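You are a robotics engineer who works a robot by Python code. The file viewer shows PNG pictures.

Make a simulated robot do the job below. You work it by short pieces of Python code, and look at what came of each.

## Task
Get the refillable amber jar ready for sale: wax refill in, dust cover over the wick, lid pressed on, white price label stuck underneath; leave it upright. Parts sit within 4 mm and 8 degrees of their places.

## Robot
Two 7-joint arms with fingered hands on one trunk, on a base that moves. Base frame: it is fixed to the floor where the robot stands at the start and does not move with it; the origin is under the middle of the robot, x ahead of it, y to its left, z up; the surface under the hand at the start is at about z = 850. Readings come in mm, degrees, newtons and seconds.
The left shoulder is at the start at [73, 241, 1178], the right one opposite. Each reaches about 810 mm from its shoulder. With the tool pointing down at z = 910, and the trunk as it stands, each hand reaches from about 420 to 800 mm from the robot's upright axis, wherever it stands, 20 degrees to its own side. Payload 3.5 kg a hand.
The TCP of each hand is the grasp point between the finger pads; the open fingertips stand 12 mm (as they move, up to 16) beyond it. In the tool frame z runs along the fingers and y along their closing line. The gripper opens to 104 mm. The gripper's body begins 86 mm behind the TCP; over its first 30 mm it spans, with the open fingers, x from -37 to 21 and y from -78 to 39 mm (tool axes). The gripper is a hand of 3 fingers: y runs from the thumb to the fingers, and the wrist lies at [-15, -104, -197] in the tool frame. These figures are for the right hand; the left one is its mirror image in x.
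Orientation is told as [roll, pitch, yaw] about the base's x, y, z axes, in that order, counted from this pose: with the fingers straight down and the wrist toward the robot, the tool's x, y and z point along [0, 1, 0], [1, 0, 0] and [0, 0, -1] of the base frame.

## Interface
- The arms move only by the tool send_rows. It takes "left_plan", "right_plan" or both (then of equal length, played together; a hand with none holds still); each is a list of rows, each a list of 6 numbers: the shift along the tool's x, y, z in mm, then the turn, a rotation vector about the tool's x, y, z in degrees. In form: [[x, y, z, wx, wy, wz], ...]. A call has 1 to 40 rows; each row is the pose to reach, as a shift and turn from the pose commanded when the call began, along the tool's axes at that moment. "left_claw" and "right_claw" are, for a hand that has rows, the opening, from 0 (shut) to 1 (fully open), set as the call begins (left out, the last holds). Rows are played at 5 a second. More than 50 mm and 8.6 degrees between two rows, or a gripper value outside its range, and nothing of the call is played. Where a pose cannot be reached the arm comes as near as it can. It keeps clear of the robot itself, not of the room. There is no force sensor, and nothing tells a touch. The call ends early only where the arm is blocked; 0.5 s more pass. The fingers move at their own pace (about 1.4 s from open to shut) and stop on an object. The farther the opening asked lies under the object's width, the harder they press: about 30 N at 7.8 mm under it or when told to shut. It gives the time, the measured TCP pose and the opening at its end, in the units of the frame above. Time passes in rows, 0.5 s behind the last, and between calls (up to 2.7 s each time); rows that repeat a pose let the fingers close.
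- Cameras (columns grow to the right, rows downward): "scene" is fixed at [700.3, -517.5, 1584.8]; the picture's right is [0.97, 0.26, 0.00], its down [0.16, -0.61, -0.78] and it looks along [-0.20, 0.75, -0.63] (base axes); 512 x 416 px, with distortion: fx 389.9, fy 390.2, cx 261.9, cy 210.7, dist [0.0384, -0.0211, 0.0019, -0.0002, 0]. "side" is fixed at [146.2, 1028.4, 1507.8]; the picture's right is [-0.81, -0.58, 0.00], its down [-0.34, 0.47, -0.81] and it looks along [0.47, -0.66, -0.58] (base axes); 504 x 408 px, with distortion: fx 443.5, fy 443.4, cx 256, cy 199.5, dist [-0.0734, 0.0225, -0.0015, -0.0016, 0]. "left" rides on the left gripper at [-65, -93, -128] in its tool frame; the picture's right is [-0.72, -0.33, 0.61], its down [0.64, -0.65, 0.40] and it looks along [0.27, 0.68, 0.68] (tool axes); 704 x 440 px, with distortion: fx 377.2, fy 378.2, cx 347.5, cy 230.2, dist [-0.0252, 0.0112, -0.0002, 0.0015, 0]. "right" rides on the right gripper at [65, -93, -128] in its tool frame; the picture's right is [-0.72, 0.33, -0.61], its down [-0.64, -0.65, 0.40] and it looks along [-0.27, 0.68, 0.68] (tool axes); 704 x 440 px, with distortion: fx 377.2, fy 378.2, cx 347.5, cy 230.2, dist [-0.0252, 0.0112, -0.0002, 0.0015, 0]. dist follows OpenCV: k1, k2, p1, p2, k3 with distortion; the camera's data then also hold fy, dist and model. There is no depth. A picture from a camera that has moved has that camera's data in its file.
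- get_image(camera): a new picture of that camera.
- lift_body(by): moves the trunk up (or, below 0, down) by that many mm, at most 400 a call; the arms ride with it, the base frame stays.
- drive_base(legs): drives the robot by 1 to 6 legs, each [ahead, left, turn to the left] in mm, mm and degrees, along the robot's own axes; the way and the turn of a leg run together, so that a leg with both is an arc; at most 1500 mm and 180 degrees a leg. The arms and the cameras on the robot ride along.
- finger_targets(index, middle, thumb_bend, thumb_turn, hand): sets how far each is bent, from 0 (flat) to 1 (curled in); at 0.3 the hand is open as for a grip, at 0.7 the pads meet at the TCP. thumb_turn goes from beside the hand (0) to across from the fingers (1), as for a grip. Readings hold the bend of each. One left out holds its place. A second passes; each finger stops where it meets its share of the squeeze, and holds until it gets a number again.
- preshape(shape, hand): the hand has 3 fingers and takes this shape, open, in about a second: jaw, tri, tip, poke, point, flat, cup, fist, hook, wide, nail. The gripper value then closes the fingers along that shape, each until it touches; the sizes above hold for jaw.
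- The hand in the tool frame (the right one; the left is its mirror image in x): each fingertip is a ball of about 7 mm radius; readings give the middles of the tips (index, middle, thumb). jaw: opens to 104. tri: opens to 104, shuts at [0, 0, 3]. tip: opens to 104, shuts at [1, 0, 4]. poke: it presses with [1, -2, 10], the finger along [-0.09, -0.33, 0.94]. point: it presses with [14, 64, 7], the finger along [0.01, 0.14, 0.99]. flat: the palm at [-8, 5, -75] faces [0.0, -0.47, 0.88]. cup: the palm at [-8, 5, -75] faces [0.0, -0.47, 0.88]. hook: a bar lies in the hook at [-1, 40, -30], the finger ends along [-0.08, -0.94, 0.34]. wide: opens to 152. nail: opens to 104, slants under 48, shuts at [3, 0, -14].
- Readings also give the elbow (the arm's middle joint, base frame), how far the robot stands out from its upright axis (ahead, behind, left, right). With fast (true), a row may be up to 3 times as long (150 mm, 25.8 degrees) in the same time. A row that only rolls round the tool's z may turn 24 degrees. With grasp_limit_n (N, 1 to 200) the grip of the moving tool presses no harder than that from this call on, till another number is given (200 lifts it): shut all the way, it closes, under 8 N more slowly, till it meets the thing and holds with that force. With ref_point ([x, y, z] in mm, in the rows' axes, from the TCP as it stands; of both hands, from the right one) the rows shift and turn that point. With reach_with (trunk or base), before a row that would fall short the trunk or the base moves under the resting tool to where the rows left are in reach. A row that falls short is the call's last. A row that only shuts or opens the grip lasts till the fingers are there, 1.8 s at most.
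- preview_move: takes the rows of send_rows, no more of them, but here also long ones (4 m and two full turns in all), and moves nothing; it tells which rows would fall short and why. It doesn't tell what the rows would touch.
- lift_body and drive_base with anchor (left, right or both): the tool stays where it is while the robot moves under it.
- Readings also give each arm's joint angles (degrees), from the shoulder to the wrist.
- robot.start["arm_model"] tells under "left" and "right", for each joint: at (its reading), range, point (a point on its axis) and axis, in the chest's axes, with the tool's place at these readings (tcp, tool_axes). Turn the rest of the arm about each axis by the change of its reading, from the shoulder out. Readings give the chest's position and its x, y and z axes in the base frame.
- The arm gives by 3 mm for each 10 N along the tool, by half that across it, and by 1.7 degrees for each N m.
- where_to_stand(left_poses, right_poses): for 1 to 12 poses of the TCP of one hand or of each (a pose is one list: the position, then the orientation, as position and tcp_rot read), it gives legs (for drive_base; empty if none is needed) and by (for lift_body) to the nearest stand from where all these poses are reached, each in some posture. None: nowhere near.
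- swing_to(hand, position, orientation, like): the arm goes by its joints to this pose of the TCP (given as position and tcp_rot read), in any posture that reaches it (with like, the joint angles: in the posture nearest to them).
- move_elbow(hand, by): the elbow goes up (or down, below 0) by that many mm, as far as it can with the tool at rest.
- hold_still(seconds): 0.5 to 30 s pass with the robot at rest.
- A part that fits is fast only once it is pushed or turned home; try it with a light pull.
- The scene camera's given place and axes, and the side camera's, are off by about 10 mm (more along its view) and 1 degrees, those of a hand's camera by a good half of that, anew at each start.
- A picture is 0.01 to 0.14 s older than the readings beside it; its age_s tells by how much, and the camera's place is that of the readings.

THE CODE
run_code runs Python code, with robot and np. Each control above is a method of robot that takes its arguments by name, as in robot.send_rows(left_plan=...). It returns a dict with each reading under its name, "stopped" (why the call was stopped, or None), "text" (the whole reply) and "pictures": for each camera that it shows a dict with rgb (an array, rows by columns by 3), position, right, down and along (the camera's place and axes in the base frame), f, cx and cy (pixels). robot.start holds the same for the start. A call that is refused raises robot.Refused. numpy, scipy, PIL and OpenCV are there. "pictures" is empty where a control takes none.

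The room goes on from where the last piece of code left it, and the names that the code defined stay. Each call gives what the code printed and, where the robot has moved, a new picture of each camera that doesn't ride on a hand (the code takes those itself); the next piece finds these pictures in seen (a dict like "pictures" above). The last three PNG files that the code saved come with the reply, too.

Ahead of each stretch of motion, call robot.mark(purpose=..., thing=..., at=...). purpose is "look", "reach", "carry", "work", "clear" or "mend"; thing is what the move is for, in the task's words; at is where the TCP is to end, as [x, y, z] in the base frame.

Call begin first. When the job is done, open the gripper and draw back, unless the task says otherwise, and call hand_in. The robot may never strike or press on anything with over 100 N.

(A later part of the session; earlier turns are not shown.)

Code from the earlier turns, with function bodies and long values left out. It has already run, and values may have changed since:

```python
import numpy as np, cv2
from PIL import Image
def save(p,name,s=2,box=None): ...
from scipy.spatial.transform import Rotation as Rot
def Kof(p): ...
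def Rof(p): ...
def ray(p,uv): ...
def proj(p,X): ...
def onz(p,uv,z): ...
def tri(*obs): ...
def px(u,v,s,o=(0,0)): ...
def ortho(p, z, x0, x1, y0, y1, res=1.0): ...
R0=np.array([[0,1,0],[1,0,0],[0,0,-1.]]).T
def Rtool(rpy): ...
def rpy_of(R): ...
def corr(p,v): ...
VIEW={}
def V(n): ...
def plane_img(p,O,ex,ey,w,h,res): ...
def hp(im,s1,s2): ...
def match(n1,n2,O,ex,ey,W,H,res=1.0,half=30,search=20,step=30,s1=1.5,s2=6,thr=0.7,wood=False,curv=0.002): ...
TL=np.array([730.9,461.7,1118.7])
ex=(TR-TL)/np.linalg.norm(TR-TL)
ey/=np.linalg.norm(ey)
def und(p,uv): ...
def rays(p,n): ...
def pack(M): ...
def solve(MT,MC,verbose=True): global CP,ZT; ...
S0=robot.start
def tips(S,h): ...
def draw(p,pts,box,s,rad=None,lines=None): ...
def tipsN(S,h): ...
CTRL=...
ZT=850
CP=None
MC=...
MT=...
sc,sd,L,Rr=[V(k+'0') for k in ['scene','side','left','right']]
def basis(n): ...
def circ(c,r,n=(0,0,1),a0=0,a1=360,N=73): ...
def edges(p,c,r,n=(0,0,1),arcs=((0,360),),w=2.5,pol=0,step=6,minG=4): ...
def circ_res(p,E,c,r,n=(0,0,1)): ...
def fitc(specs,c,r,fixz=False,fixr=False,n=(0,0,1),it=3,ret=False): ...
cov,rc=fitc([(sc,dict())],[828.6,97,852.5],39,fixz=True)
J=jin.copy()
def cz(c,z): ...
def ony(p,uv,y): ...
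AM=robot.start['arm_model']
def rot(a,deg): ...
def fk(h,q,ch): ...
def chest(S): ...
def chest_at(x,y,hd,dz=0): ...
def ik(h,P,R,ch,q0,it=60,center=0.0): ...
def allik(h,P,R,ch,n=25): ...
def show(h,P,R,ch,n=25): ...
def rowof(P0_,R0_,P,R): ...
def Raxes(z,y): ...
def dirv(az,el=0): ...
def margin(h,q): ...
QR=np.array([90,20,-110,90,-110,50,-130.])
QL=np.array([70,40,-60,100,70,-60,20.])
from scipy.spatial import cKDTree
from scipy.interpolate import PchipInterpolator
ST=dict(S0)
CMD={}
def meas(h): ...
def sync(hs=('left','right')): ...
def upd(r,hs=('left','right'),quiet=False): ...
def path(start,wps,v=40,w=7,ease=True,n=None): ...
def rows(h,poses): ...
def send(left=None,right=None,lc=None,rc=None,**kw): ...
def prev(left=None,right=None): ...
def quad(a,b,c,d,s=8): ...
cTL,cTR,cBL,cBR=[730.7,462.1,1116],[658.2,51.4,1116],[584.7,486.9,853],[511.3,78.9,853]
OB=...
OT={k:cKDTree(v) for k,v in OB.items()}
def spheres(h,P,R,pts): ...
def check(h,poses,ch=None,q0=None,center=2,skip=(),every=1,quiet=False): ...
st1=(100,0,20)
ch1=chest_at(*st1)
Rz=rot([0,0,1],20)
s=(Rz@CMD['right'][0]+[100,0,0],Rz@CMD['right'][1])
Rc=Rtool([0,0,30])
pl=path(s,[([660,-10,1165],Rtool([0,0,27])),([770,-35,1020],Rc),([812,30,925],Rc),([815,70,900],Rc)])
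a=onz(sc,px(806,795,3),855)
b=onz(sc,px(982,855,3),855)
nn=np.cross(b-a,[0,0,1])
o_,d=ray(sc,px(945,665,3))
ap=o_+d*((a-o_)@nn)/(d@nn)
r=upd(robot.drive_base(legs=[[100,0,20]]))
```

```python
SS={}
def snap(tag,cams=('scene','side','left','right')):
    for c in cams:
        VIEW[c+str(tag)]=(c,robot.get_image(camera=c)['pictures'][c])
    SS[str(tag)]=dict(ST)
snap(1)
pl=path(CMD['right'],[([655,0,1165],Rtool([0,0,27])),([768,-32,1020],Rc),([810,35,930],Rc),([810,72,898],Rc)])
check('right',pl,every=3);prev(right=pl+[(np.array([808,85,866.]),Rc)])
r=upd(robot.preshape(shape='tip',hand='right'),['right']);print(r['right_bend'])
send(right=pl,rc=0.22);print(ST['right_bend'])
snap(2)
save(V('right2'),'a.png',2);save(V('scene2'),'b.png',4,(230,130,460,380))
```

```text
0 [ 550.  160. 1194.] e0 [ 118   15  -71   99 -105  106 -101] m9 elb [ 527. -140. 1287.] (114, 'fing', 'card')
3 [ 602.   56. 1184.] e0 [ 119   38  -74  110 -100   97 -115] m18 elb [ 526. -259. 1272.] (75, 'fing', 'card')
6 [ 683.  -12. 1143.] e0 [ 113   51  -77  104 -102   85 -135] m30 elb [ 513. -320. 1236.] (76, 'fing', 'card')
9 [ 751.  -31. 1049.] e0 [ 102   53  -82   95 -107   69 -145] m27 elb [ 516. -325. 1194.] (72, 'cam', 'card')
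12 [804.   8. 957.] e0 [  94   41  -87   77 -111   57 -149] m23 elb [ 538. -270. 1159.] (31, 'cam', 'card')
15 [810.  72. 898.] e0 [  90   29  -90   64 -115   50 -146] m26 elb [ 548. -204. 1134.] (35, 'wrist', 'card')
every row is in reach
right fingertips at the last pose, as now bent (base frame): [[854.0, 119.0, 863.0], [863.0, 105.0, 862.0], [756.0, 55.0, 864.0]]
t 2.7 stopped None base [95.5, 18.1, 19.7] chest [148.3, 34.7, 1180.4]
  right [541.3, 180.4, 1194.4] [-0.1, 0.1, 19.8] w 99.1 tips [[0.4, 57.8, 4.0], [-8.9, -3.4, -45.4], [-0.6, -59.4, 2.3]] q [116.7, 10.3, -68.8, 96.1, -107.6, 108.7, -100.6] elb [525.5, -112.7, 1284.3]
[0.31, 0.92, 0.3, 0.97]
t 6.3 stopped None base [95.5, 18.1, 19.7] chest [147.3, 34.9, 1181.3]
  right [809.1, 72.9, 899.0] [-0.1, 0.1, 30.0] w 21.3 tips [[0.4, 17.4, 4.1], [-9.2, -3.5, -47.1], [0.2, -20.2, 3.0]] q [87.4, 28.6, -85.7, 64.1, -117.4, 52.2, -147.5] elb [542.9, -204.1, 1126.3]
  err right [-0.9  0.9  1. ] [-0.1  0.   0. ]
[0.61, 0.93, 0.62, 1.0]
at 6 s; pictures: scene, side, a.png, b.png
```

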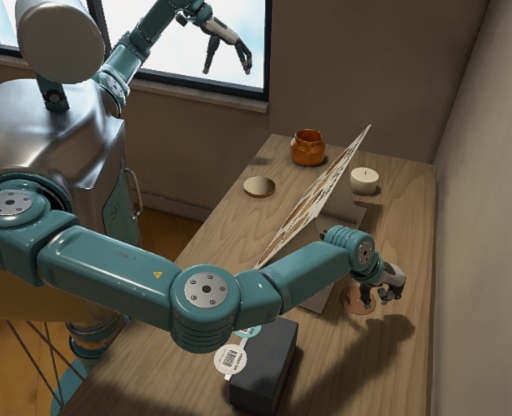

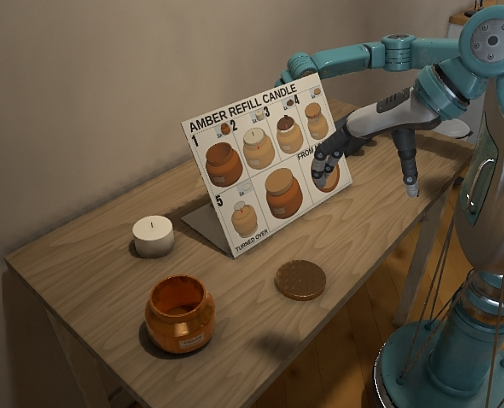

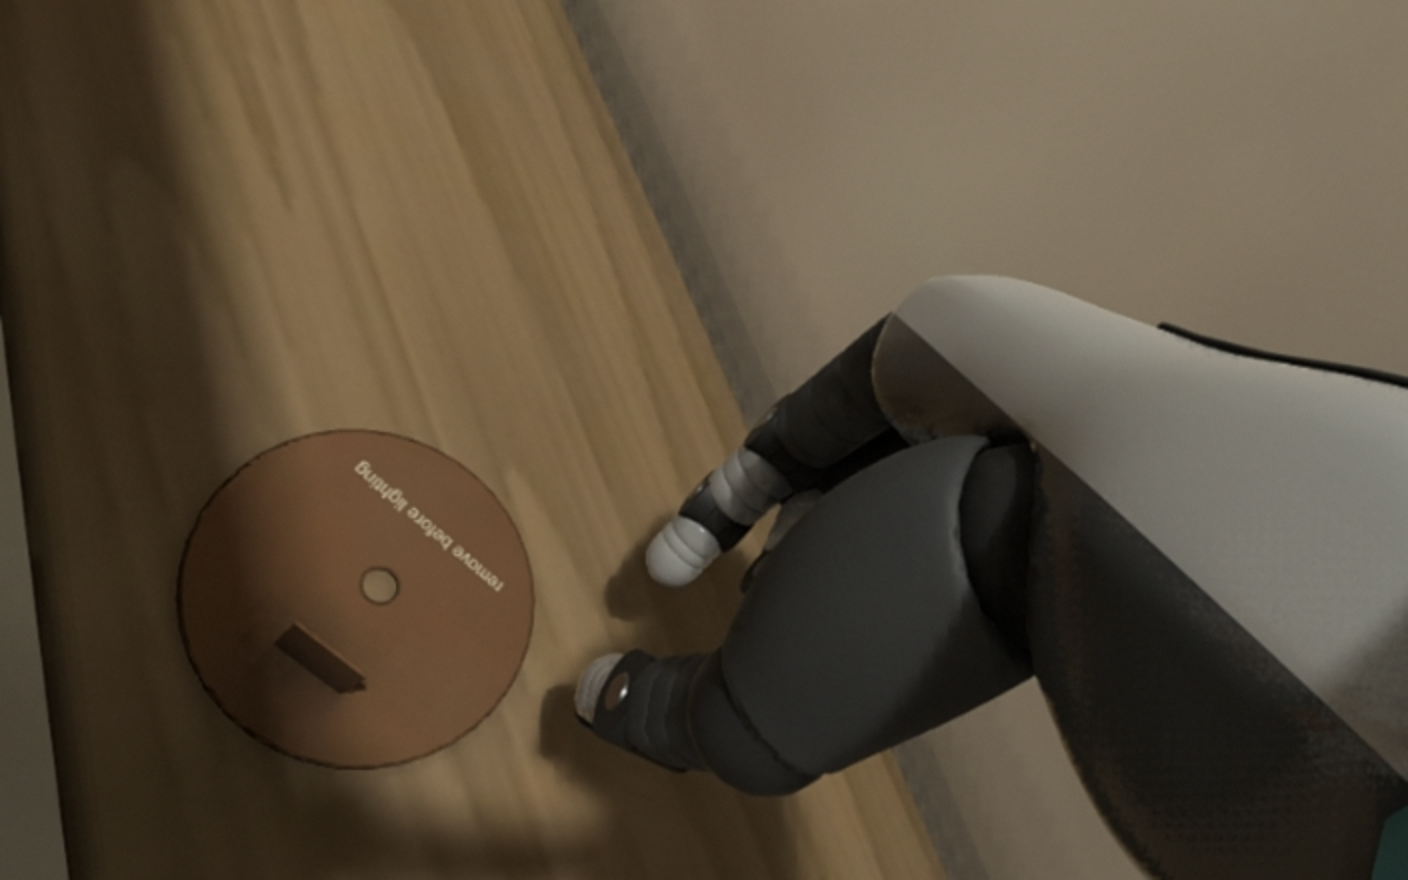

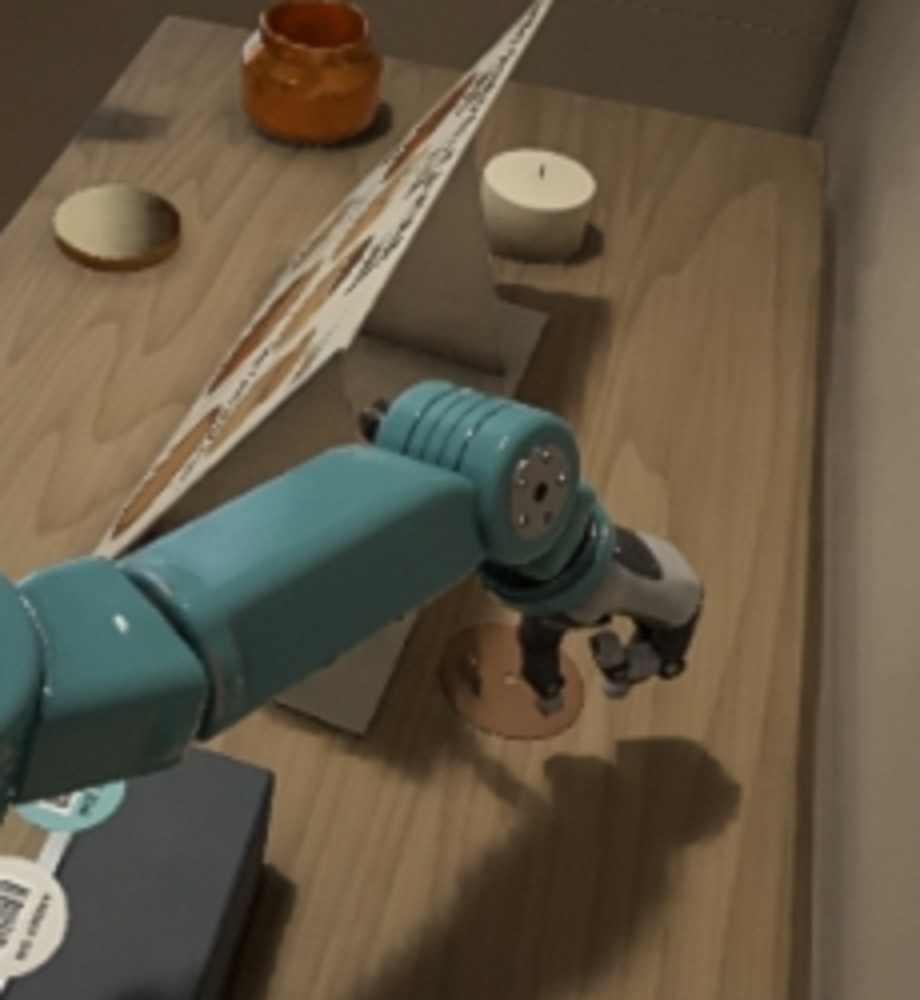

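```python
def addmatch(pairs_t=(),pairs_c=(),search=6):
    global MT,MC
    for a,b in pairs_c:
        m=match(a,b,TL+CP[2]*np.cross(ex,ey)-10*ex-10*ey,ex,ey,440,320,1.0,half=20,search=8,step=25,thr=0.85);MC+=m
        print('card',a,b,len(m),np.median([k['d'] for k in m],0) if m else '')
    for a,b in pairs_t:
        m=match(a,b,[1050,900,ZT],[0,-1,0],[-1,0,0],1350,850,1.0,half=28,search=search,step=20,thr=0.8,wood=True,s1=1.8,curv=0.0015);MT+=m
        print('table',a,b,len(m),np.median([k['d'] for k in m],0) if m else '')
addmatch([('scene0','left1'),('side0','left1'),('left0','left1'),('scene0','right1'),('right0','right1'),('scene0','right2'),('side0','right2'),('right1','right2')],[('side0','left1'),('left0','left1'),('side0','right1'),('right0','right1'),('left1','right1')])
T2=tips(SS['2'],'right')
CTRL.append(('right2',px(676,555,2),T2[0],1.5))
print(proj(V('right2'),T2),px(676,555,2))
c2,r2=fitc([(V('right2'),dict(w=5))],cov,41.5,fixz=True)
solve(MT,MC)
sc,sd=V('scene0'),V('side0');p=V('right2')
cov,rc=fitc([(sc,dict()),(p,dict(w=4))],cov,41.5)
Image.fromarray(draw(p,T2,(80,200,380,400),6,7,lines=[circ(cov,rc)])).save('a.png')
```

```text
card side0 left1 35 [-1.2 -1.  -1.7]
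card left0 left1 35 [-1.3 -1.2 -1.8]
card side0 right1 138 [-0.6 -1.8 -0.5]
card right0 right1 41 [-0.4  0.3 -0.8]
card left1 right1 33 [0.7 0.5 1. ]
table scene0 left1 59 [-3.6 -1.6  0. ]
table side0 left1 117 [-3.9 -2.   0. ]
table left0 left1 47 [-3.2 -2.2  0. ]
table scene0 right1 1 [-0.3 -0.1  0. ]
table right0 right1 0 
table scene0 right2 17 [ 0.2 -0.6  0. ]
table side0 right2 0 
table right1 right2 0 
[[338.4 280.3]
 [424.  296. ]
 [308.8 347.1]] (337.75, 277.25)
c [833.1  97.2 852.5] r 43.48 n [25] med 1.59
scene [5.36, 5.84, 21.5, 0.24, 0.36, -1.25] +- [1.56, 1.01, 2.07, 0.04, 0.08, 0.07]
side [0.47, -0.1, 14.9, -0.16, 0.08, -0.58] +- [1.66, 1.02, 2.28, 0.06, 0.09, 0.06]
left [9.07, 6.53, 5.28, 0.86, -0.6, -0.48] +- [1.18, 0.83, 0.87, 0.12, 0.11, 0.11]
right [4.47, -1.3, 0.41, -0.09, 0.41, -0.88] +- [0.7, 0.72, 0.85, 0.12, 0.12, 0.11]
ZT 851.8406027668758 1.0244277727400533 med 0.11493243925266104
c [828.6  96.9 852.1] r 41.56 n [59, 26] med 0.11
at 6 s; pictures: a.png
```

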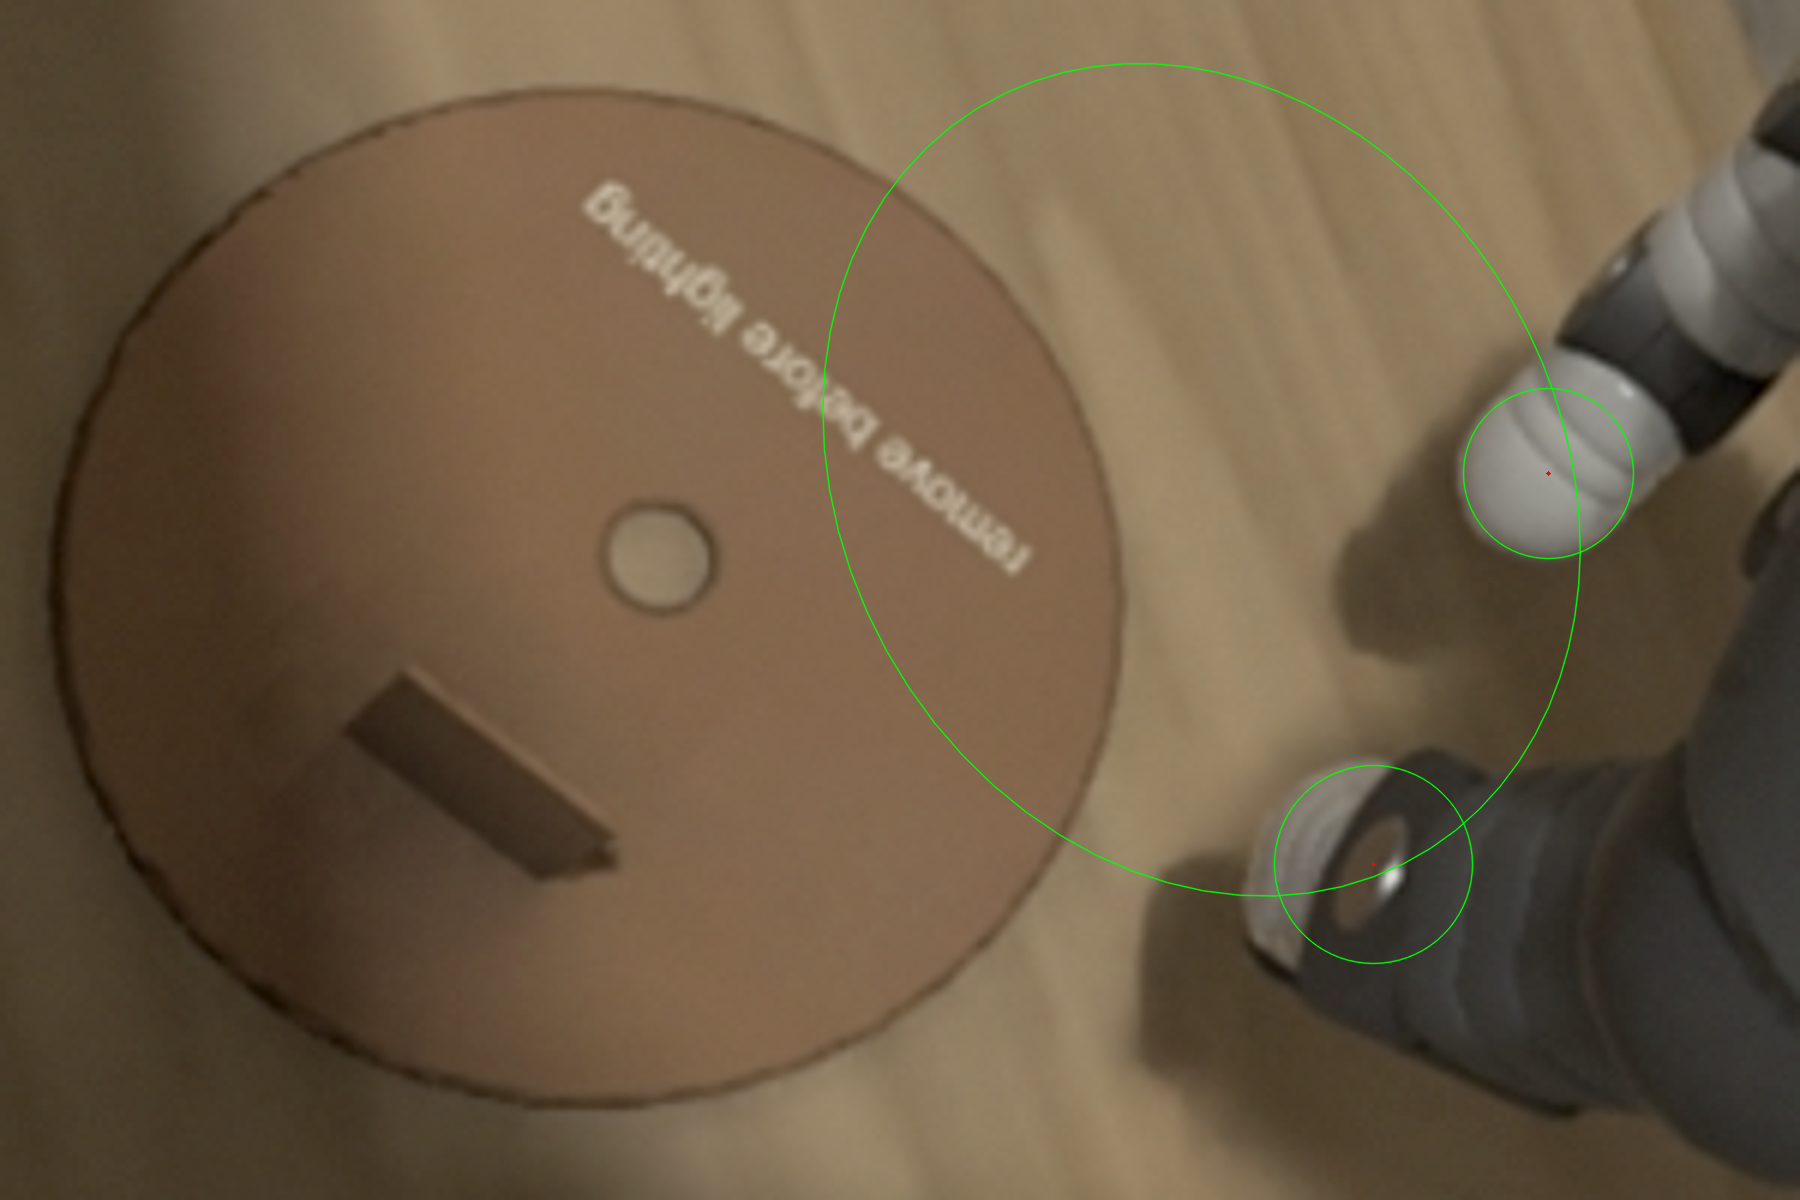

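```python
p=V('right2');s2=V('scene2');o=(80,200)
h0=onz(p,px(660,557,6,o),ZT+1);print(h0,onz(s2,px(512,680,4,(230,130)),ZT+1))
cov,rc=fitc([(p,dict(w=4))],h0,41.5,fixz=True)
cov,rc=fitc([(p,dict(w=2)),(s2,dict(arcs=((40,260),)))],cov,41.5)
tb=[onz(p,px(*uv,6,o),cov[2]) for uv in[(345,727),(540,881)]];print(tb)
for z in(10,12,14,16):print(z,[onz(p,px(*uv,6,o),cov[2]+z) for uv in[(402,675),(612,840),(618,866)]])
print('hole r',np.linalg.norm(onz(p,px(600,550,6,o),cov[2])-onz(p,px(718,565,6,o),cov[2]))/2)
d=lambda a,b:np.clip(np.abs(VIEW[a][1]['rgb'].astype(int)-VIEW[b][1]['rgb'].astype(int))*4,0,255).astype(np.uint8)
save(np.hstack([d('scene0','scene2')[:408],d('side0','side2')]),'a.png',1.8)
```

```text
[772.7 107.3 852.8] [773.8 107.1 852.8]
c [772.9 107.3 852.8] r 41.00 n [60] med 0.13
c [772.5 107.2 853.6] r 40.82 n [60, 30] med 0.15
[array([747.1, 103.7, 853.6]), array([754.9,  88. , 853.6])]
10 [array([748.8, 104.3, 863.6]), array([757.1,  88.1, 863.6]), array([756.8,  86.3, 863.6])]
12 [array([748.2, 104.1, 865.6]), array([756.4,  88.1, 865.6]), array([756.1,  86.3, 865.6])]
14 [array([747.6, 103.8, 867.6]), array([755.7,  88. , 867.6]), array([755.4,  86.2, 867.6])]
16 [array([747. , 103.5, 869.6]), array([755. ,  87.9, 869.6]), array([754.7,  86.1, 869.6])]
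hole r 4.592140853476981
at 6 s; pictures: a.png
```

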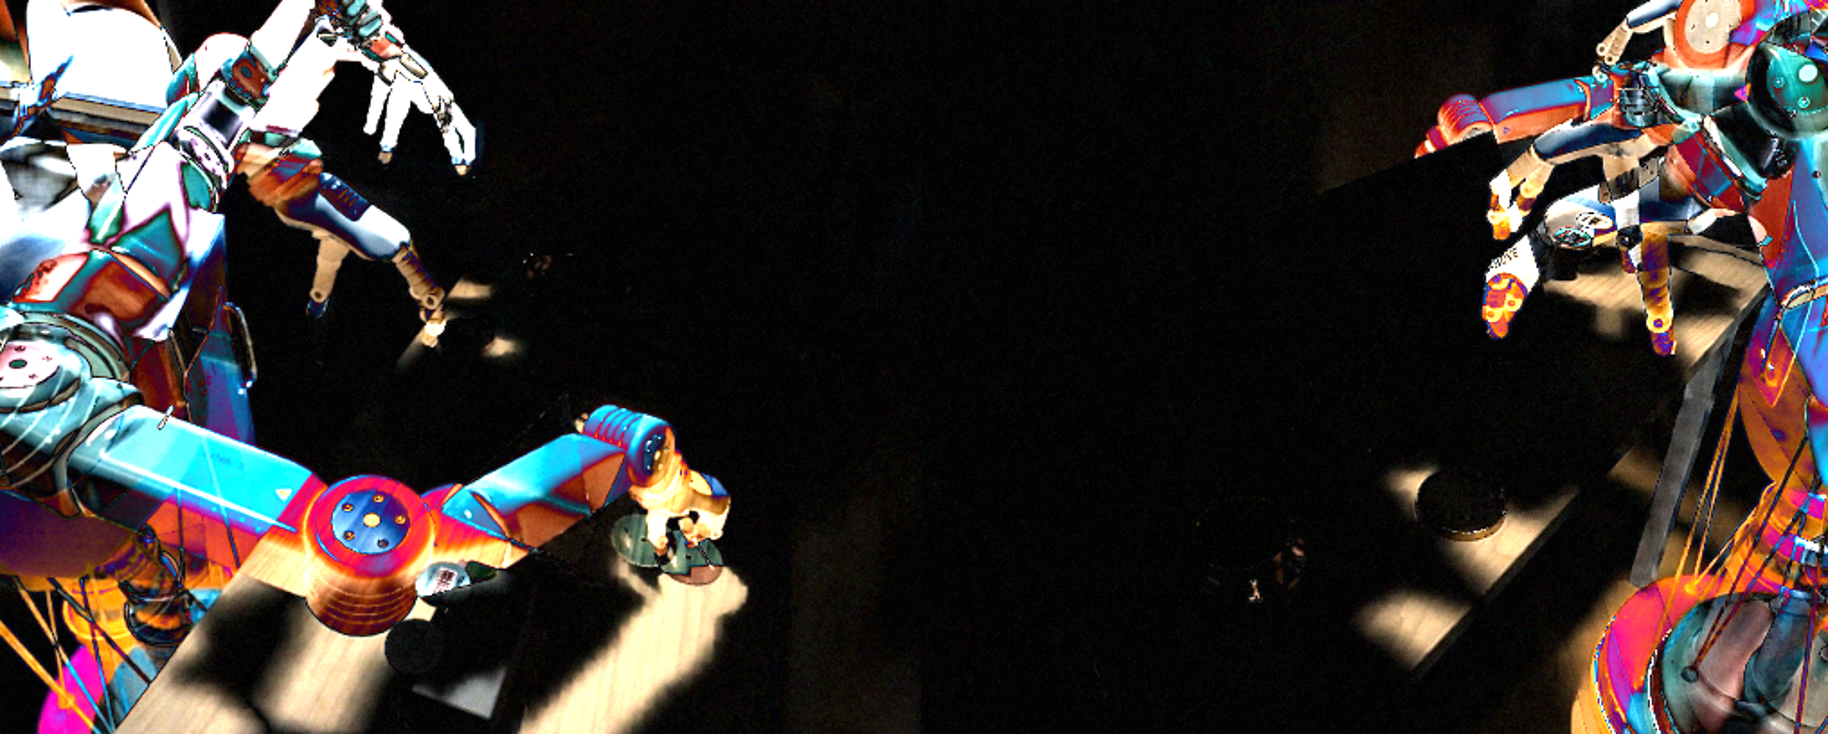

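```python
TAB=np.array([751.7,96.1,853.2]);
def Rlean(yaw,lean): return rot([0,0,1],yaw)@rot([1,0,0],lean)@R0
for yaw in(27,32,38):
  for lean in(0,15,20,25,30):
    R=Rlean(yaw,lean);Pt=TAB+[0,0,10]-R@[.5,0,3.5]
    q,e,pts=ik('right',Pt,R,chest(ST),ST['right_joint angles'],30,center=2)
    out={}
    for part,sp in spheres('right',Pt,R,pts).items():
        out[part]=round(float((OT['card'].query(np.array([s[0] for s in sp]))[0]-np.array([s[1] for s in sp])).min()))
    print(yaw,lean,np.round(q),out)
```

```text
27 0 [  86.   30.  -92.   78. -129.   55. -126.] {'upper': 227, 'fore': -12, 'wrist': -12, 'palm': 55, 'cam': 1, 'fing': 22}
27 15 [  81.   35.  -85.   77. -117.   44. -133.] {'upper': 255, 'fore': 38, 'wrist': 38, 'palm': 82, 'cam': 23, 'fing': 23}
27 20 [  79.   36.  -83.   75. -112.   41. -137.] {'upper': 262, 'fore': 55, 'wrist': 55, 'palm': 89, 'cam': 29, 'fing': 23}
27 25 [  77.   37.  -80.   74. -106.   38. -142.] {'upper': 268, 'fore': 72, 'wrist': 72, 'palm': 89, 'cam': 35, 'fing': 23}
27 30 [  74.   37.  -77.   72.  -99.   36. -149.] {'upper': 272, 'fore': 89, 'wrist': 89, 'palm': 89, 'cam': 42, 'fing': 23}
32 0 [  86.   31.  -91.   78. -126.   52. -133.] {'upper': 231, 'fore': -4, 'wrist': -4, 'palm': 58, 'cam': 11, 'fing': 23}
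32 15 [  81.   35.  -84.   74. -111.   43. -144.] {'upper': 254, 'fore': 47, 'wrist': 47, 'palm': 84, 'cam': 26, 'fing': 25}
32 20 [  78.   35.  -81.   72. -105.   41. -149.] {'upper': 259, 'fore': 64, 'wrist': 64, 'palm': 90, 'cam': 32, 'fing': 25}
32 25 [  76.   36.  -78.   70.  -98.   39. -155.] {'upper': 262, 'fore': 81, 'wrist': 81, 'palm': 91, 'cam': 39, 'fing': 25}
32 30 [  74.   36.  -75.   67.  -90.   39. -162.] {'upper': 264, 'fore': 99, 'wrist': 99, 'palm': 91, 'cam': 47, 'fing': 25}
38 0 [  85.   31.  -91.   77. -121.   49. -142.] {'upper': 234, 'fore': 6, 'wrist': 6, 'palm': 62, 'cam': 13, 'fing': 25}
38 15 [  80.   34.  -83.   70. -103.   43. -157.] {'upper': 250, 'fore': 57, 'wrist': 57, 'palm': 86, 'cam': 30, 'fing': 27}
38 20 [  78.   34.  -79.   68.  -96.   42. -163.] {'upper': 252, 'fore': 75, 'wrist': 74, 'palm': 91, 'cam': 37, 'fing': 27}
38 25 [  76.   34.  -76.   64.  -89.   42. -170.] {'upper': 252, 'fore': 92, 'wrist': 92, 'palm': 93, 'cam': 45, 'fing': 27}
38 30 [  71.   32.  -68.   61.  -86.   45. -171.] {'upper': 249, 'fore': 109, 'wrist': 109, 'palm': 93, 'cam': 55, 'fing': 28}
at 6 s; pictures: none, as the robot has not moved
```

```python
Rg=Rlean(27,18);Pg=TAB+[0,0,10.3]-Rg@[.3,-.8,3.5]-np.array([-.6,.6,.8])
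robot.mark(purpose='reach',thing='dust cover',at=list(map(float,Pg)))
pl=path(CMD['right'],[(Pg+[28,-14,27],Rlean(28,14)),(Pg+[2,-1,19],Rg),(Pg,Rg)],v=22,w=5)
check('right',pl,skip=[('fing','table')])
send(right=pl);snap(3)
p=V('right3');T3=tips(ST,'right');print(T3)
Image.fromarray(draw(p,T3,(200,170,500,420),5,7,lines=[circ(cov,rc)])).save('a.png');save(V('scene3'),'b.png',4,(230,130,460,380))
```

```text
0 [808.  72. 898.] e0 [  87   29  -86   64 -115   51 -148] m24 elb [ 545. -208. 1125.] (40, 'fore', 'card')
1 [802.  74. 897.] e0 [  86   31  -85   65 -112   49 -148] m24 elb [ 543. -217. 1122.] (46, 'cam', 'card')
2 [791.  77. 895.] e0 [  85   33  -84   68 -110   47 -146] m26 elb [ 541. -228. 1118.] (42, 'cam', 'card')
3 [776.  83. 892.] e0 [  83   35  -84   72 -110   45 -142] m30 elb [ 538. -239. 1113.] (33, 'cam', 'card')
4 [759.  92. 888.] e0 [  82   36  -84   76 -112   44 -137] m35 elb [ 536. -245. 1109.] (22, 'cam', 'card')
5 [754.  95. 873.] e0 [  81   36  -85   76 -113   42 -135] m37 elb [ 534. -244. 1102.] (24, 'cam', 'card')
6 [754.  95. 866.] e0 [  81   36  -85   75 -113   41 -135] m37 elb [ 534. -243. 1100.] (24, 'fing', 'card')
t 8.2 stopped None base [95.5, 18.1, 19.7] chest [147.3, 34.9, 1181.3]
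  right [752.9, 94.9, 865.8] [17.9, -0.1, 27.0] w 21.3 tips [[0.4, 17.4, 4.1], [-9.2, -3.5, -47.1], [0.2, -20.2, 3.0]] q [78.4, 35.5, -81.4, 76.1, -115.5, 43.3, -135.8] elb [532.4, -243.5, 1091.2]
  err right [-0.7  0.3 -0.1] [-0.  -0.1 -0. ]
[[767.7 104.3 862.1]
 [760.3  72.6 907.8]
 [734.4  86.7 863. ]]
at 8 s; pictures: scene, side, a.png, b.png
```

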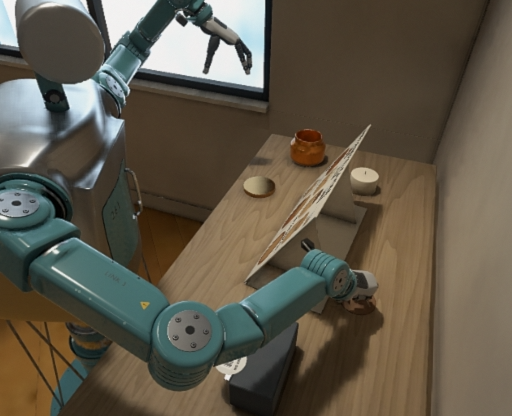

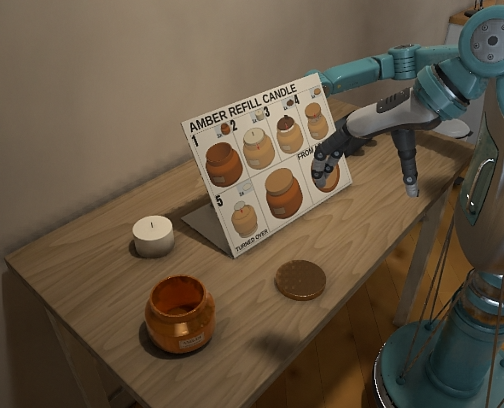

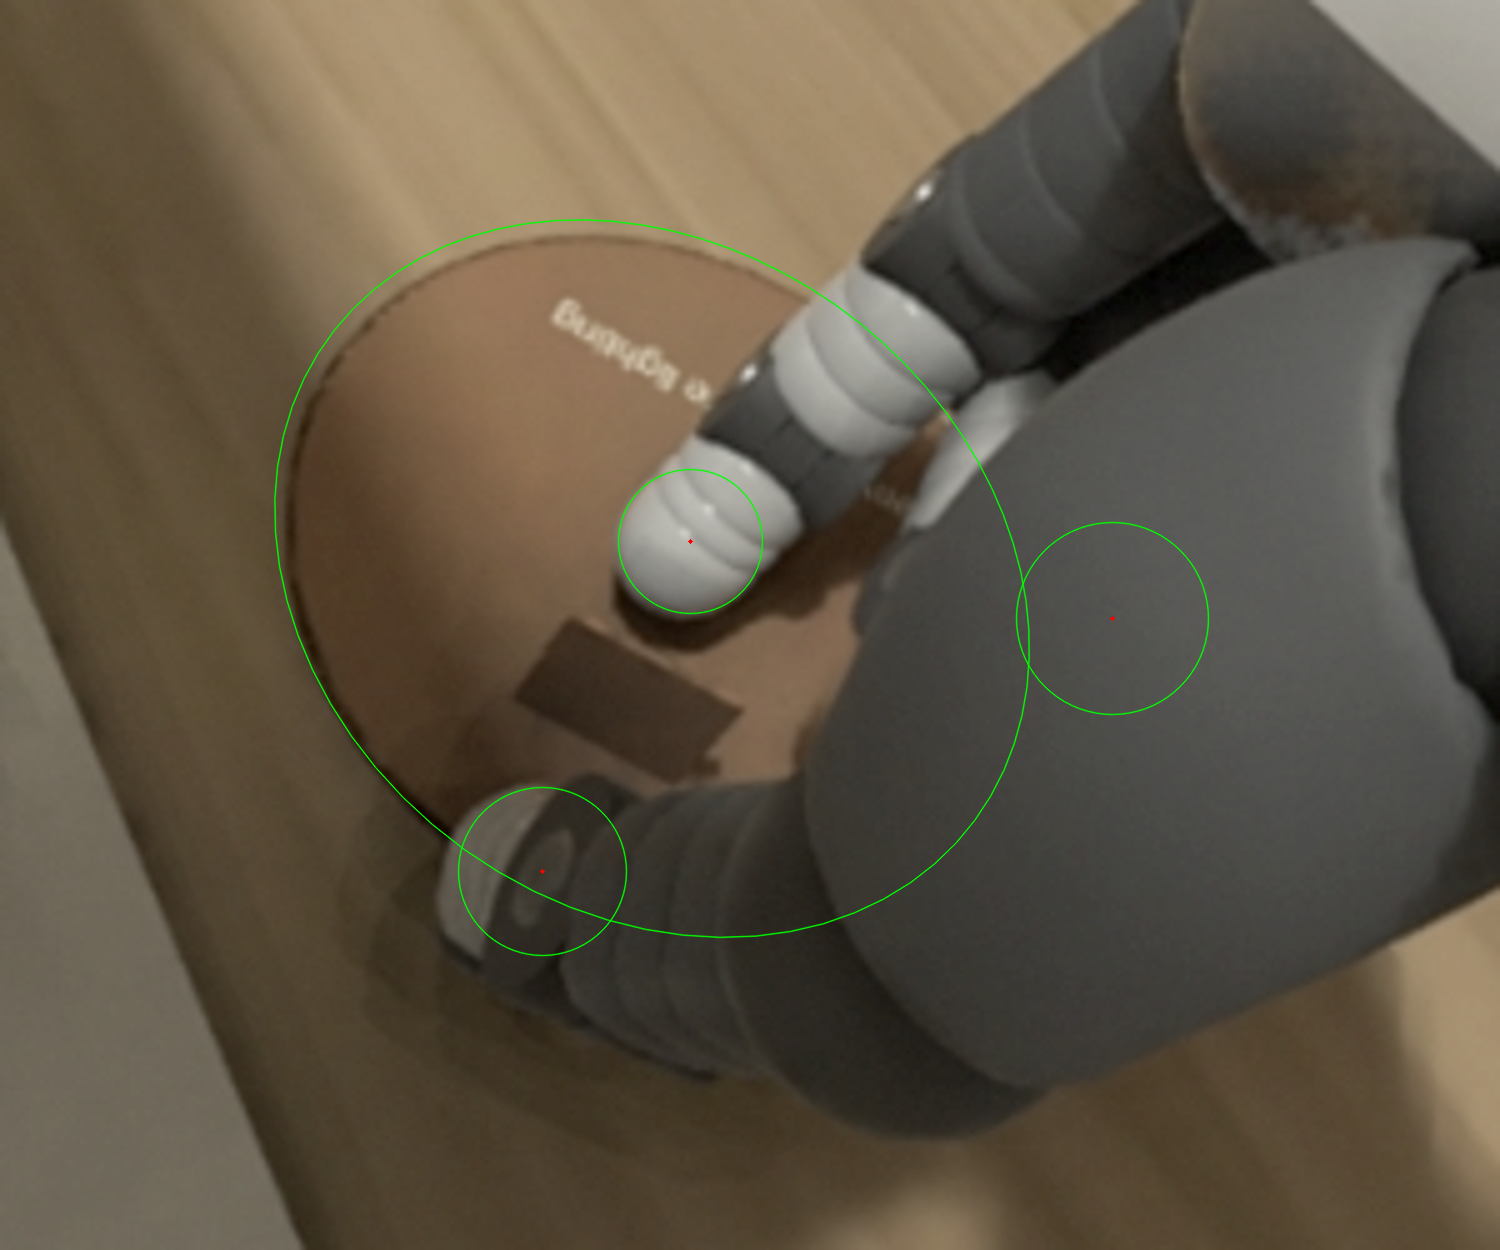

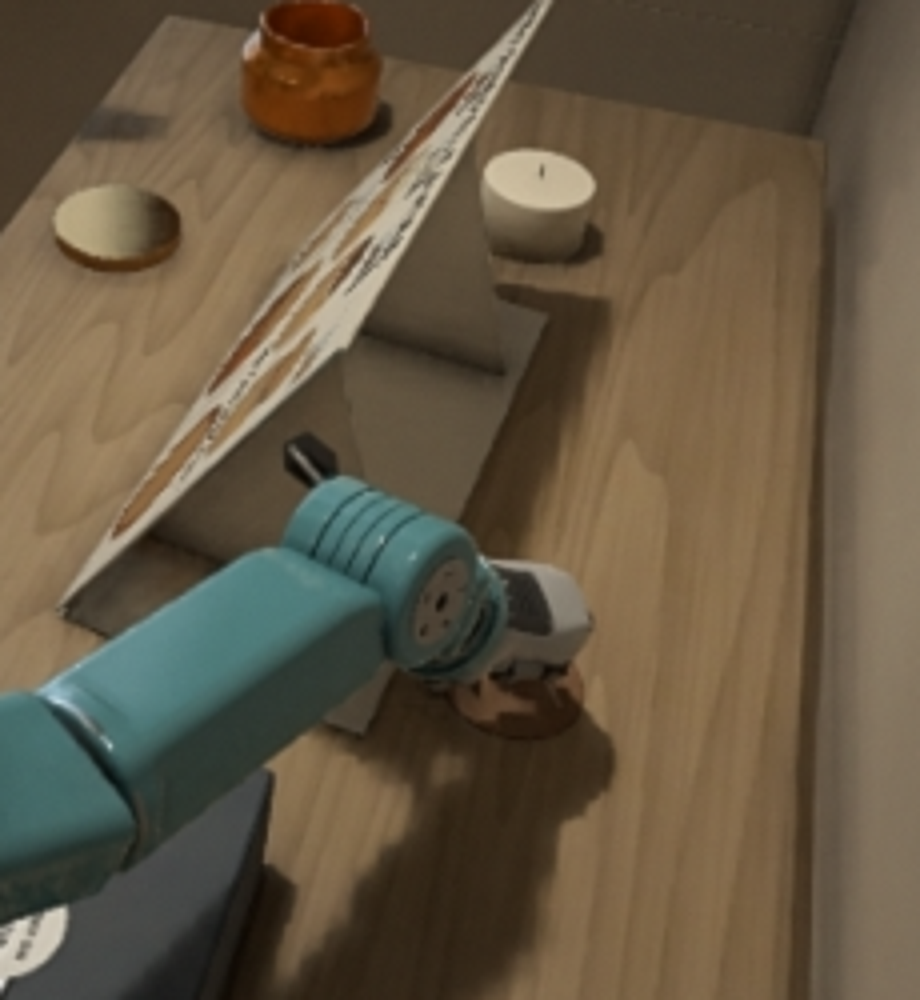

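```python
o=(200,170)
print([onz(p,px(*uv,5,o),853.2) for uv in[(515,695),(678,785)]],[onz(p,px(*uv,5,o),868.7) for uv in[(572,617),(742,711)]])
print(tri((p,px(515,695,5,o)),(V('right2'),px(345,727,6,(80,200)))),tri((p,px(742,711,5,o)),(V('right2'),px(612,840,6,(80,200)))))
send(right=[CMD['right']],rc=0,grasp_limit_n=10)
snap(4,['right'])
robot.mark(purpose='carry',thing='dust cover',at=[536,664,930])
P,R=CMD['right']
send(right=path(CMD['right'],[(P+[1,-3,15],R),(P+[5,-45,55],R)],v=22))
snap(5)
p=V('right5');T3=tips(ST,'right')
Image.fromarray(np.hstack([draw(V('right4'),None,(200,170,450,420),3.6),draw(p,T3,(200,170,450,420),3.6,7)])).save('a.png');save(V('scene5'),'b.png',4,(230,130,460,380))
```

```text
[array([747.4, 102.5, 853.2]), array([755.4,  86.9, 853.2])] [array([748. , 102.4, 868.7]), array([756. ,  87.2, 868.7])]
(array([747.7, 103.2, 852.3]), [0.6, 0.6]) (array([754.9,  87.5, 870.1]), [0.4, 0.4])
t 9.5 stopped None base [95.5, 18.1, 19.7] chest [147.3, 35.0, 1181.3]
  right [753.1, 94.8, 866.0] [17.9, 0.0, 27.0] w 0.0 tips [[1.7, 4.8, 3.5], [-8.9, -2.8, -50.2], [0.4, -5.7, 3.3]] q [78.4, 35.5, -81.4, 76.1, -115.5, 43.4, -135.8] elb [532.4, -243.5, 1091.2]
  err right [-0.5  0.2  0.1] [-0.1 -0.1  0. ]
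t 10.8 stopped None base [95.5, 18.1, 19.7] chest [147.3, 34.9, 1181.3]
  right [757.1, 50.4, 920.1] [17.9, -0.1, 27.0] w 0.0 tips [[0.2, 5.2, 4.6], [-8.8, -1.7, -58.1], [-0.6, -4.0, 2.9]] q [82.4, 43.9, -79.0, 83.0, -109.1, 48.3, -140.0] elb [526.8, -283.0, 1116.9]
  err right [-1.5  0.8 -0.8] [-0.  -0.1 -0. ]
at 11 s; pictures: scene, side, a.png, b.png
```

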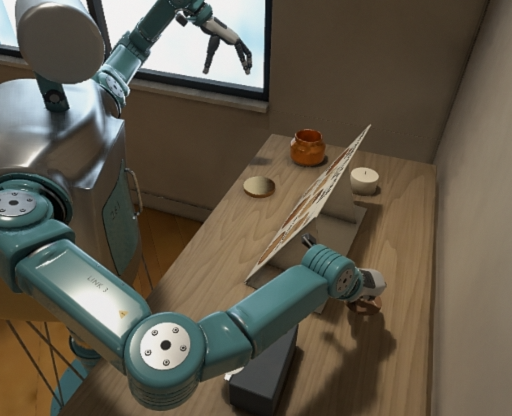

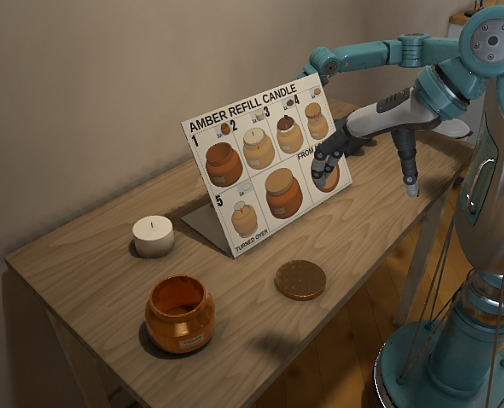

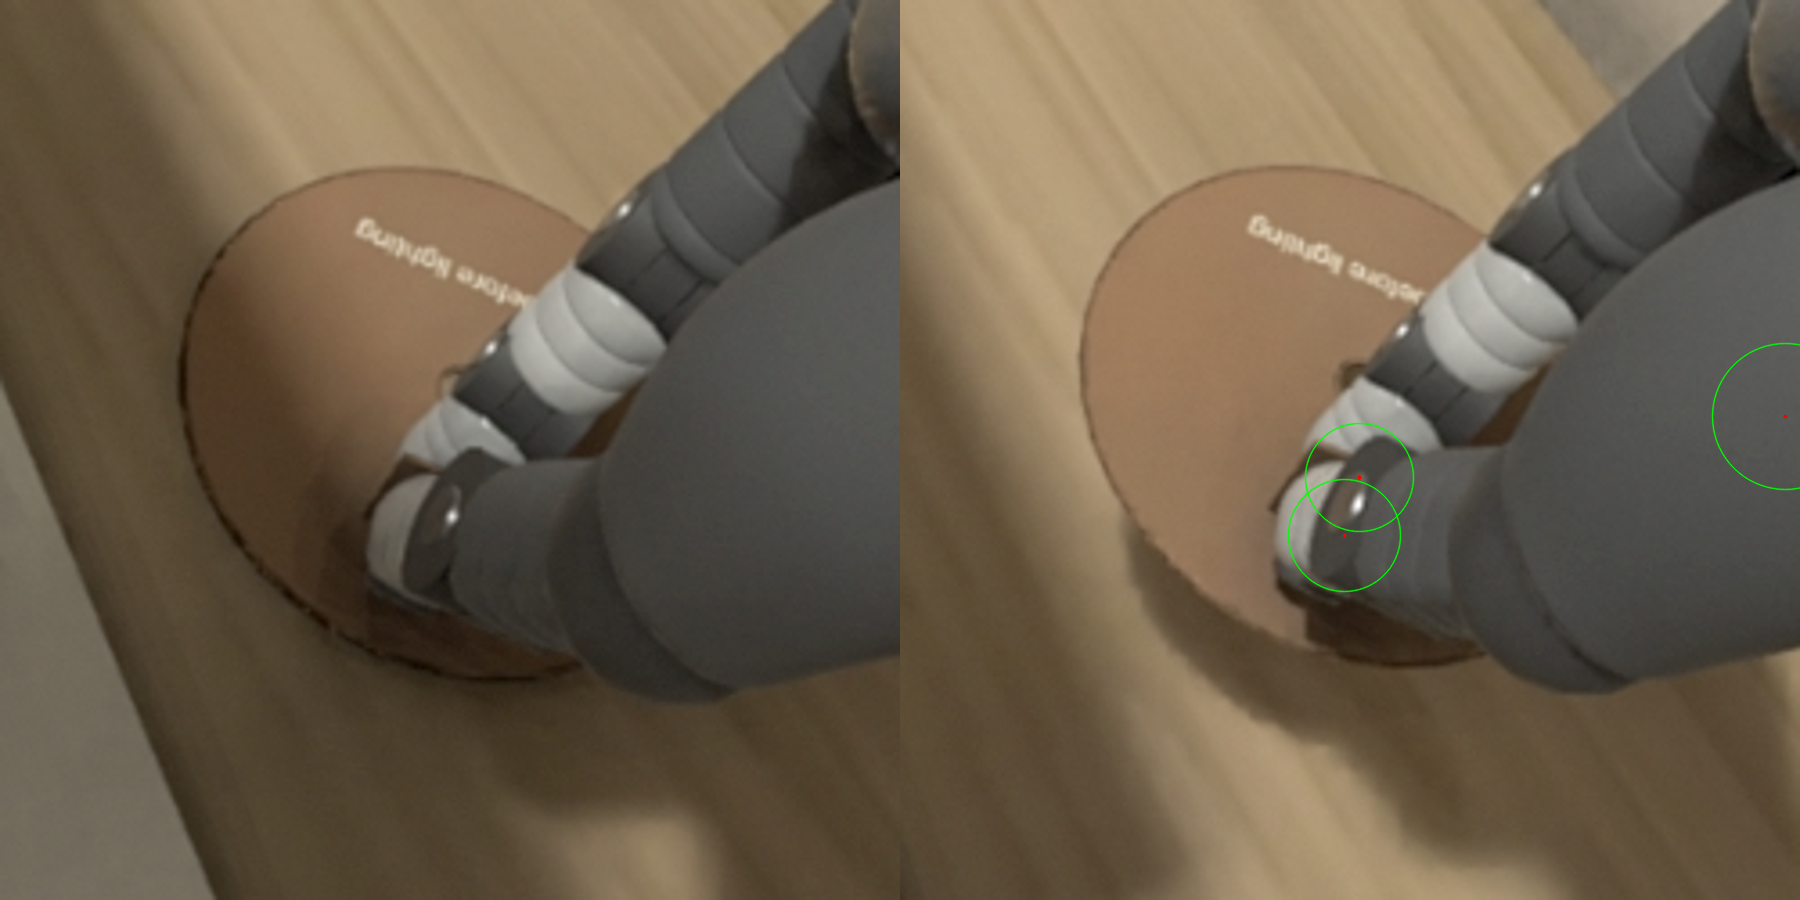

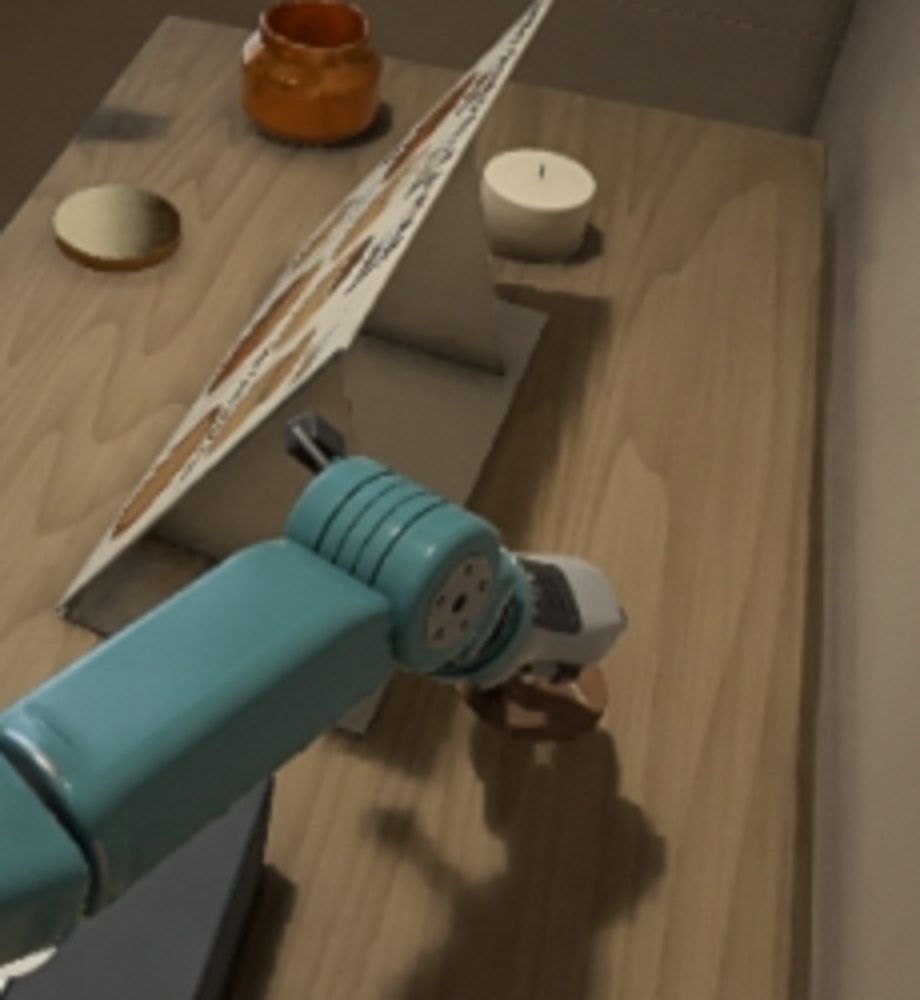

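```python
pl=path(CMD['right'],[([735,-30,985],Rlean(30,18)),([620,-50,1035],Rlean(38,18)),([520,-10,1050],Rlean(48,18))],v=40)
qe=check('right',pl,every=2)
def leg_to(x,y,hd):
    # straight-line guess in the robot's frame; an arc is corrected by half the turn
    bx,by,bh=ST['robot x, y, heading'];d=np.array([x-bx,y-by,0]);dh=hd-bh
    v=rot([0,0,1],-(bh+dh/2))@d;k=1 if abs(dh)<1e-3 else np.radians(dh/2)/np.sin(np.radians(dh/2))
    return [float(v[0]*k),float(v[1]*k),float(dh)]
print(leg_to(110,450,10))
bx,by,bh=ST['robot x, y, heading']
for t in np.linspace(0,1,5):
    st=(bx+(110-bx)*t,by+(450-by)*t,bh+(10-bh)*t);ch=chest_at(*st)
    for h,q in(('right',qe),('left',ST['left_joint angles'])):
        P,R,_,_=fk(h,q,ch);check(h,[(P,R)],ch,q,center=0)
```

```text
0 [758.  32. 933.] e0 [  83   47  -79   85 -106   49 -142] m30 elb [ 522. -300. 1125.] (27, 'cam', 'card')
2 [738. -27. 980.] e0 [  86   58  -76   93  -98   54 -149] m23 elb [ 498. -352. 1147.] (77, 'fing', 'disp')
4 [ 674.  -46. 1019.] e0 [  88   68  -73  109  -94   58 -147] m25 elb [ 468. -392. 1162.] (99, 'palm', 'card')
6 [ 599.  -48. 1040.] e0 [  89   75  -70  124  -91   60 -144] m20 elb [ 441. -417. 1171.] (64, 'fing', 'card')
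8 [ 532.  -17. 1050.] e0 [  91   73  -69  135  -91   62 -137] m9 elb [ 449. -411. 1173.] (55, 'fing', 'card')
9 [ 520.  -10. 1050.] e0 [  91   72  -68  137  -92   62 -135] m7 elb [ 454. -406. 1173.] (59, 'fing', 'card')
[124.85613491794442, 414.25292305362984, -9.7]
0 [ 519.   -9. 1050.] e0 [  91   72  -68  137  -92   62 -135] m7 elb [ 452. -406. 1173.] (60, 'fing', 'card')
0 [ 313.  542. 1181.] e0 [ 40  89  14 119  93 -98  29] m17 elb [   4.  561. 1193.] (301, 'fing', 'jar')
0 [ 521.   81. 1050.] e0 [  91   72  -68  137  -92   62 -135] m7 elb [ 437. -312. 1173.] (51, 'fing', 'card')
0 [ 339.  640. 1181.] e0 [ 40  89  14 119  93 -98  29] m17 elb [  30.  672. 1193.] (271, 'fing', 'jar')
0 [ 522.  171. 1050.] e0 [  91   72  -68  137  -92   62 -135] m7 elb [ 422. -218. 1173.] (63, 'fing', 'card')
0 [ 364.  737. 1181.] e0 [ 40  89  14 119  93 -98  29] m17 elb [  57.  783. 1193.] (265, 'upper', 'lwall')
0 [ 523.  261. 1050.] e0 [  91   72  -68  137  -92   62 -135] m7 elb [ 406. -123. 1173.] (75, 'fing', 'card')
0 [ 389.  834. 1181.] e0 [ 40  89  14 119  93 -98  29] m17 elb [  84.  892. 1193.] (154, 'upper', 'lwall')
0 [ 522.  352. 1050.] e0 [  91   72  -68  137  -92   62 -135] m7 elb [ 390.  -28. 1173.] (88, 'fing', 'card')
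0 [ 413.  929. 1181.] e0 [ 40  89  14 119  93 -98  29] m17 elb [ 111. 1001. 1193.] (44, 'upper', 'lwall')
at 11 s; pictures: none, as the robot has not moved
```

```python
st2=(110,450,10)
def to_now(P,R,st):
    bx,by,bh=ST['robot x, y, heading'];Rz=rot([0,0,1],bh-st[2]);return Rz@(np.array(P,float)-[st[0],st[1],0])+[bx,by,0],Rz@R
pl=path(CMD['right'],[([735,-30,985],Rlean(30,18)),([620,-45,1035],Rlean(38,18)),([525,-10,1050],Rlean(46,18))],v=40)
tl_=to_now([550,745,1170],Rtool([0,0,-22]),st2);print(tl_[0])
pll=path(CMD['left'],[tl_],n=len(pl));check('left',pll,every=3);prev(pll,pl)
send(pll,pl)
snap(6)
save(V('right6'),'a.png',1.5);save(V('left6'),'b.png',1.5)
```

```text
[ 479.5  383.  1170. ]
0 [ 326.  532. 1179.] e0 [ 37  96  10 119  97 -88  28] m25 elb [ -11.  552. 1226.] (297, 'fing', 'jar')
3 [ 382.  478. 1176.] e0 [ 13 113  22 119 109 -66  24] m25 elb [   8.  530. 1310.] (287, 'fing', 'card')
6 [ 438.  424. 1173.] e0 [ -6 123  35 115 115 -56  19] m24 elb [  65.  519. 1347.] (227, 'fing', 'card')
9 [ 480.  383. 1170.] e0 [-18 130  46 109 118 -53  14] m17 elb [ 116.  511. 1357.] (183, 'fing', 'card')
every row is in reach
left fingertips at the last pose, as now bent (base frame): [[534.0, 364.0, 1167.0], [538.0, 380.0, 1166.0], [421.0, 394.0, 1168.0]]
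right fingertips at the last pose, as now bent (base frame): [[527.0, -4.0, 1047.0], [542.0, -30.0, 1103.0], [521.0, -12.0, 1048.0]]
t 13.4 stopped None base [95.5, 18.2, 19.7] chest [147.4, 34.1, 1183.2]
  left [478.4, 382.4, 1169.8] [0.0, 0.3, -12.4] w 103.9 tips [[-5.9, 57.7, 3.1], [11.0, 59.5, 3.3], [0.2, -58.6, 1.5]] q [-14.5, 132.6, 39.8, 109.8, 122.1, -49.0, 12.2] elb [111.0, 498.8, 1372.6]
  right [524.5, -10.0, 1050.4] [17.9, 0.0, 46.0] w 0.0 tips [[0.2, 5.2, 4.6], [-8.8, -1.7, -58.1], [-0.6, -4.0, 2.9]] q [90.0, 71.6, -67.9, 136.6, -93.6, 62.9, -133.2] elb [452.8, -404.9, 1171.4]
  err left [-1.1 -0.6 -0.2] [ 0.1  0.3 -0.1]
  err right [-0.5  0.   0.4] [-0.1 -0.1 -0. ]
at 13 s; pictures: scene, side, a.png, b.png
```

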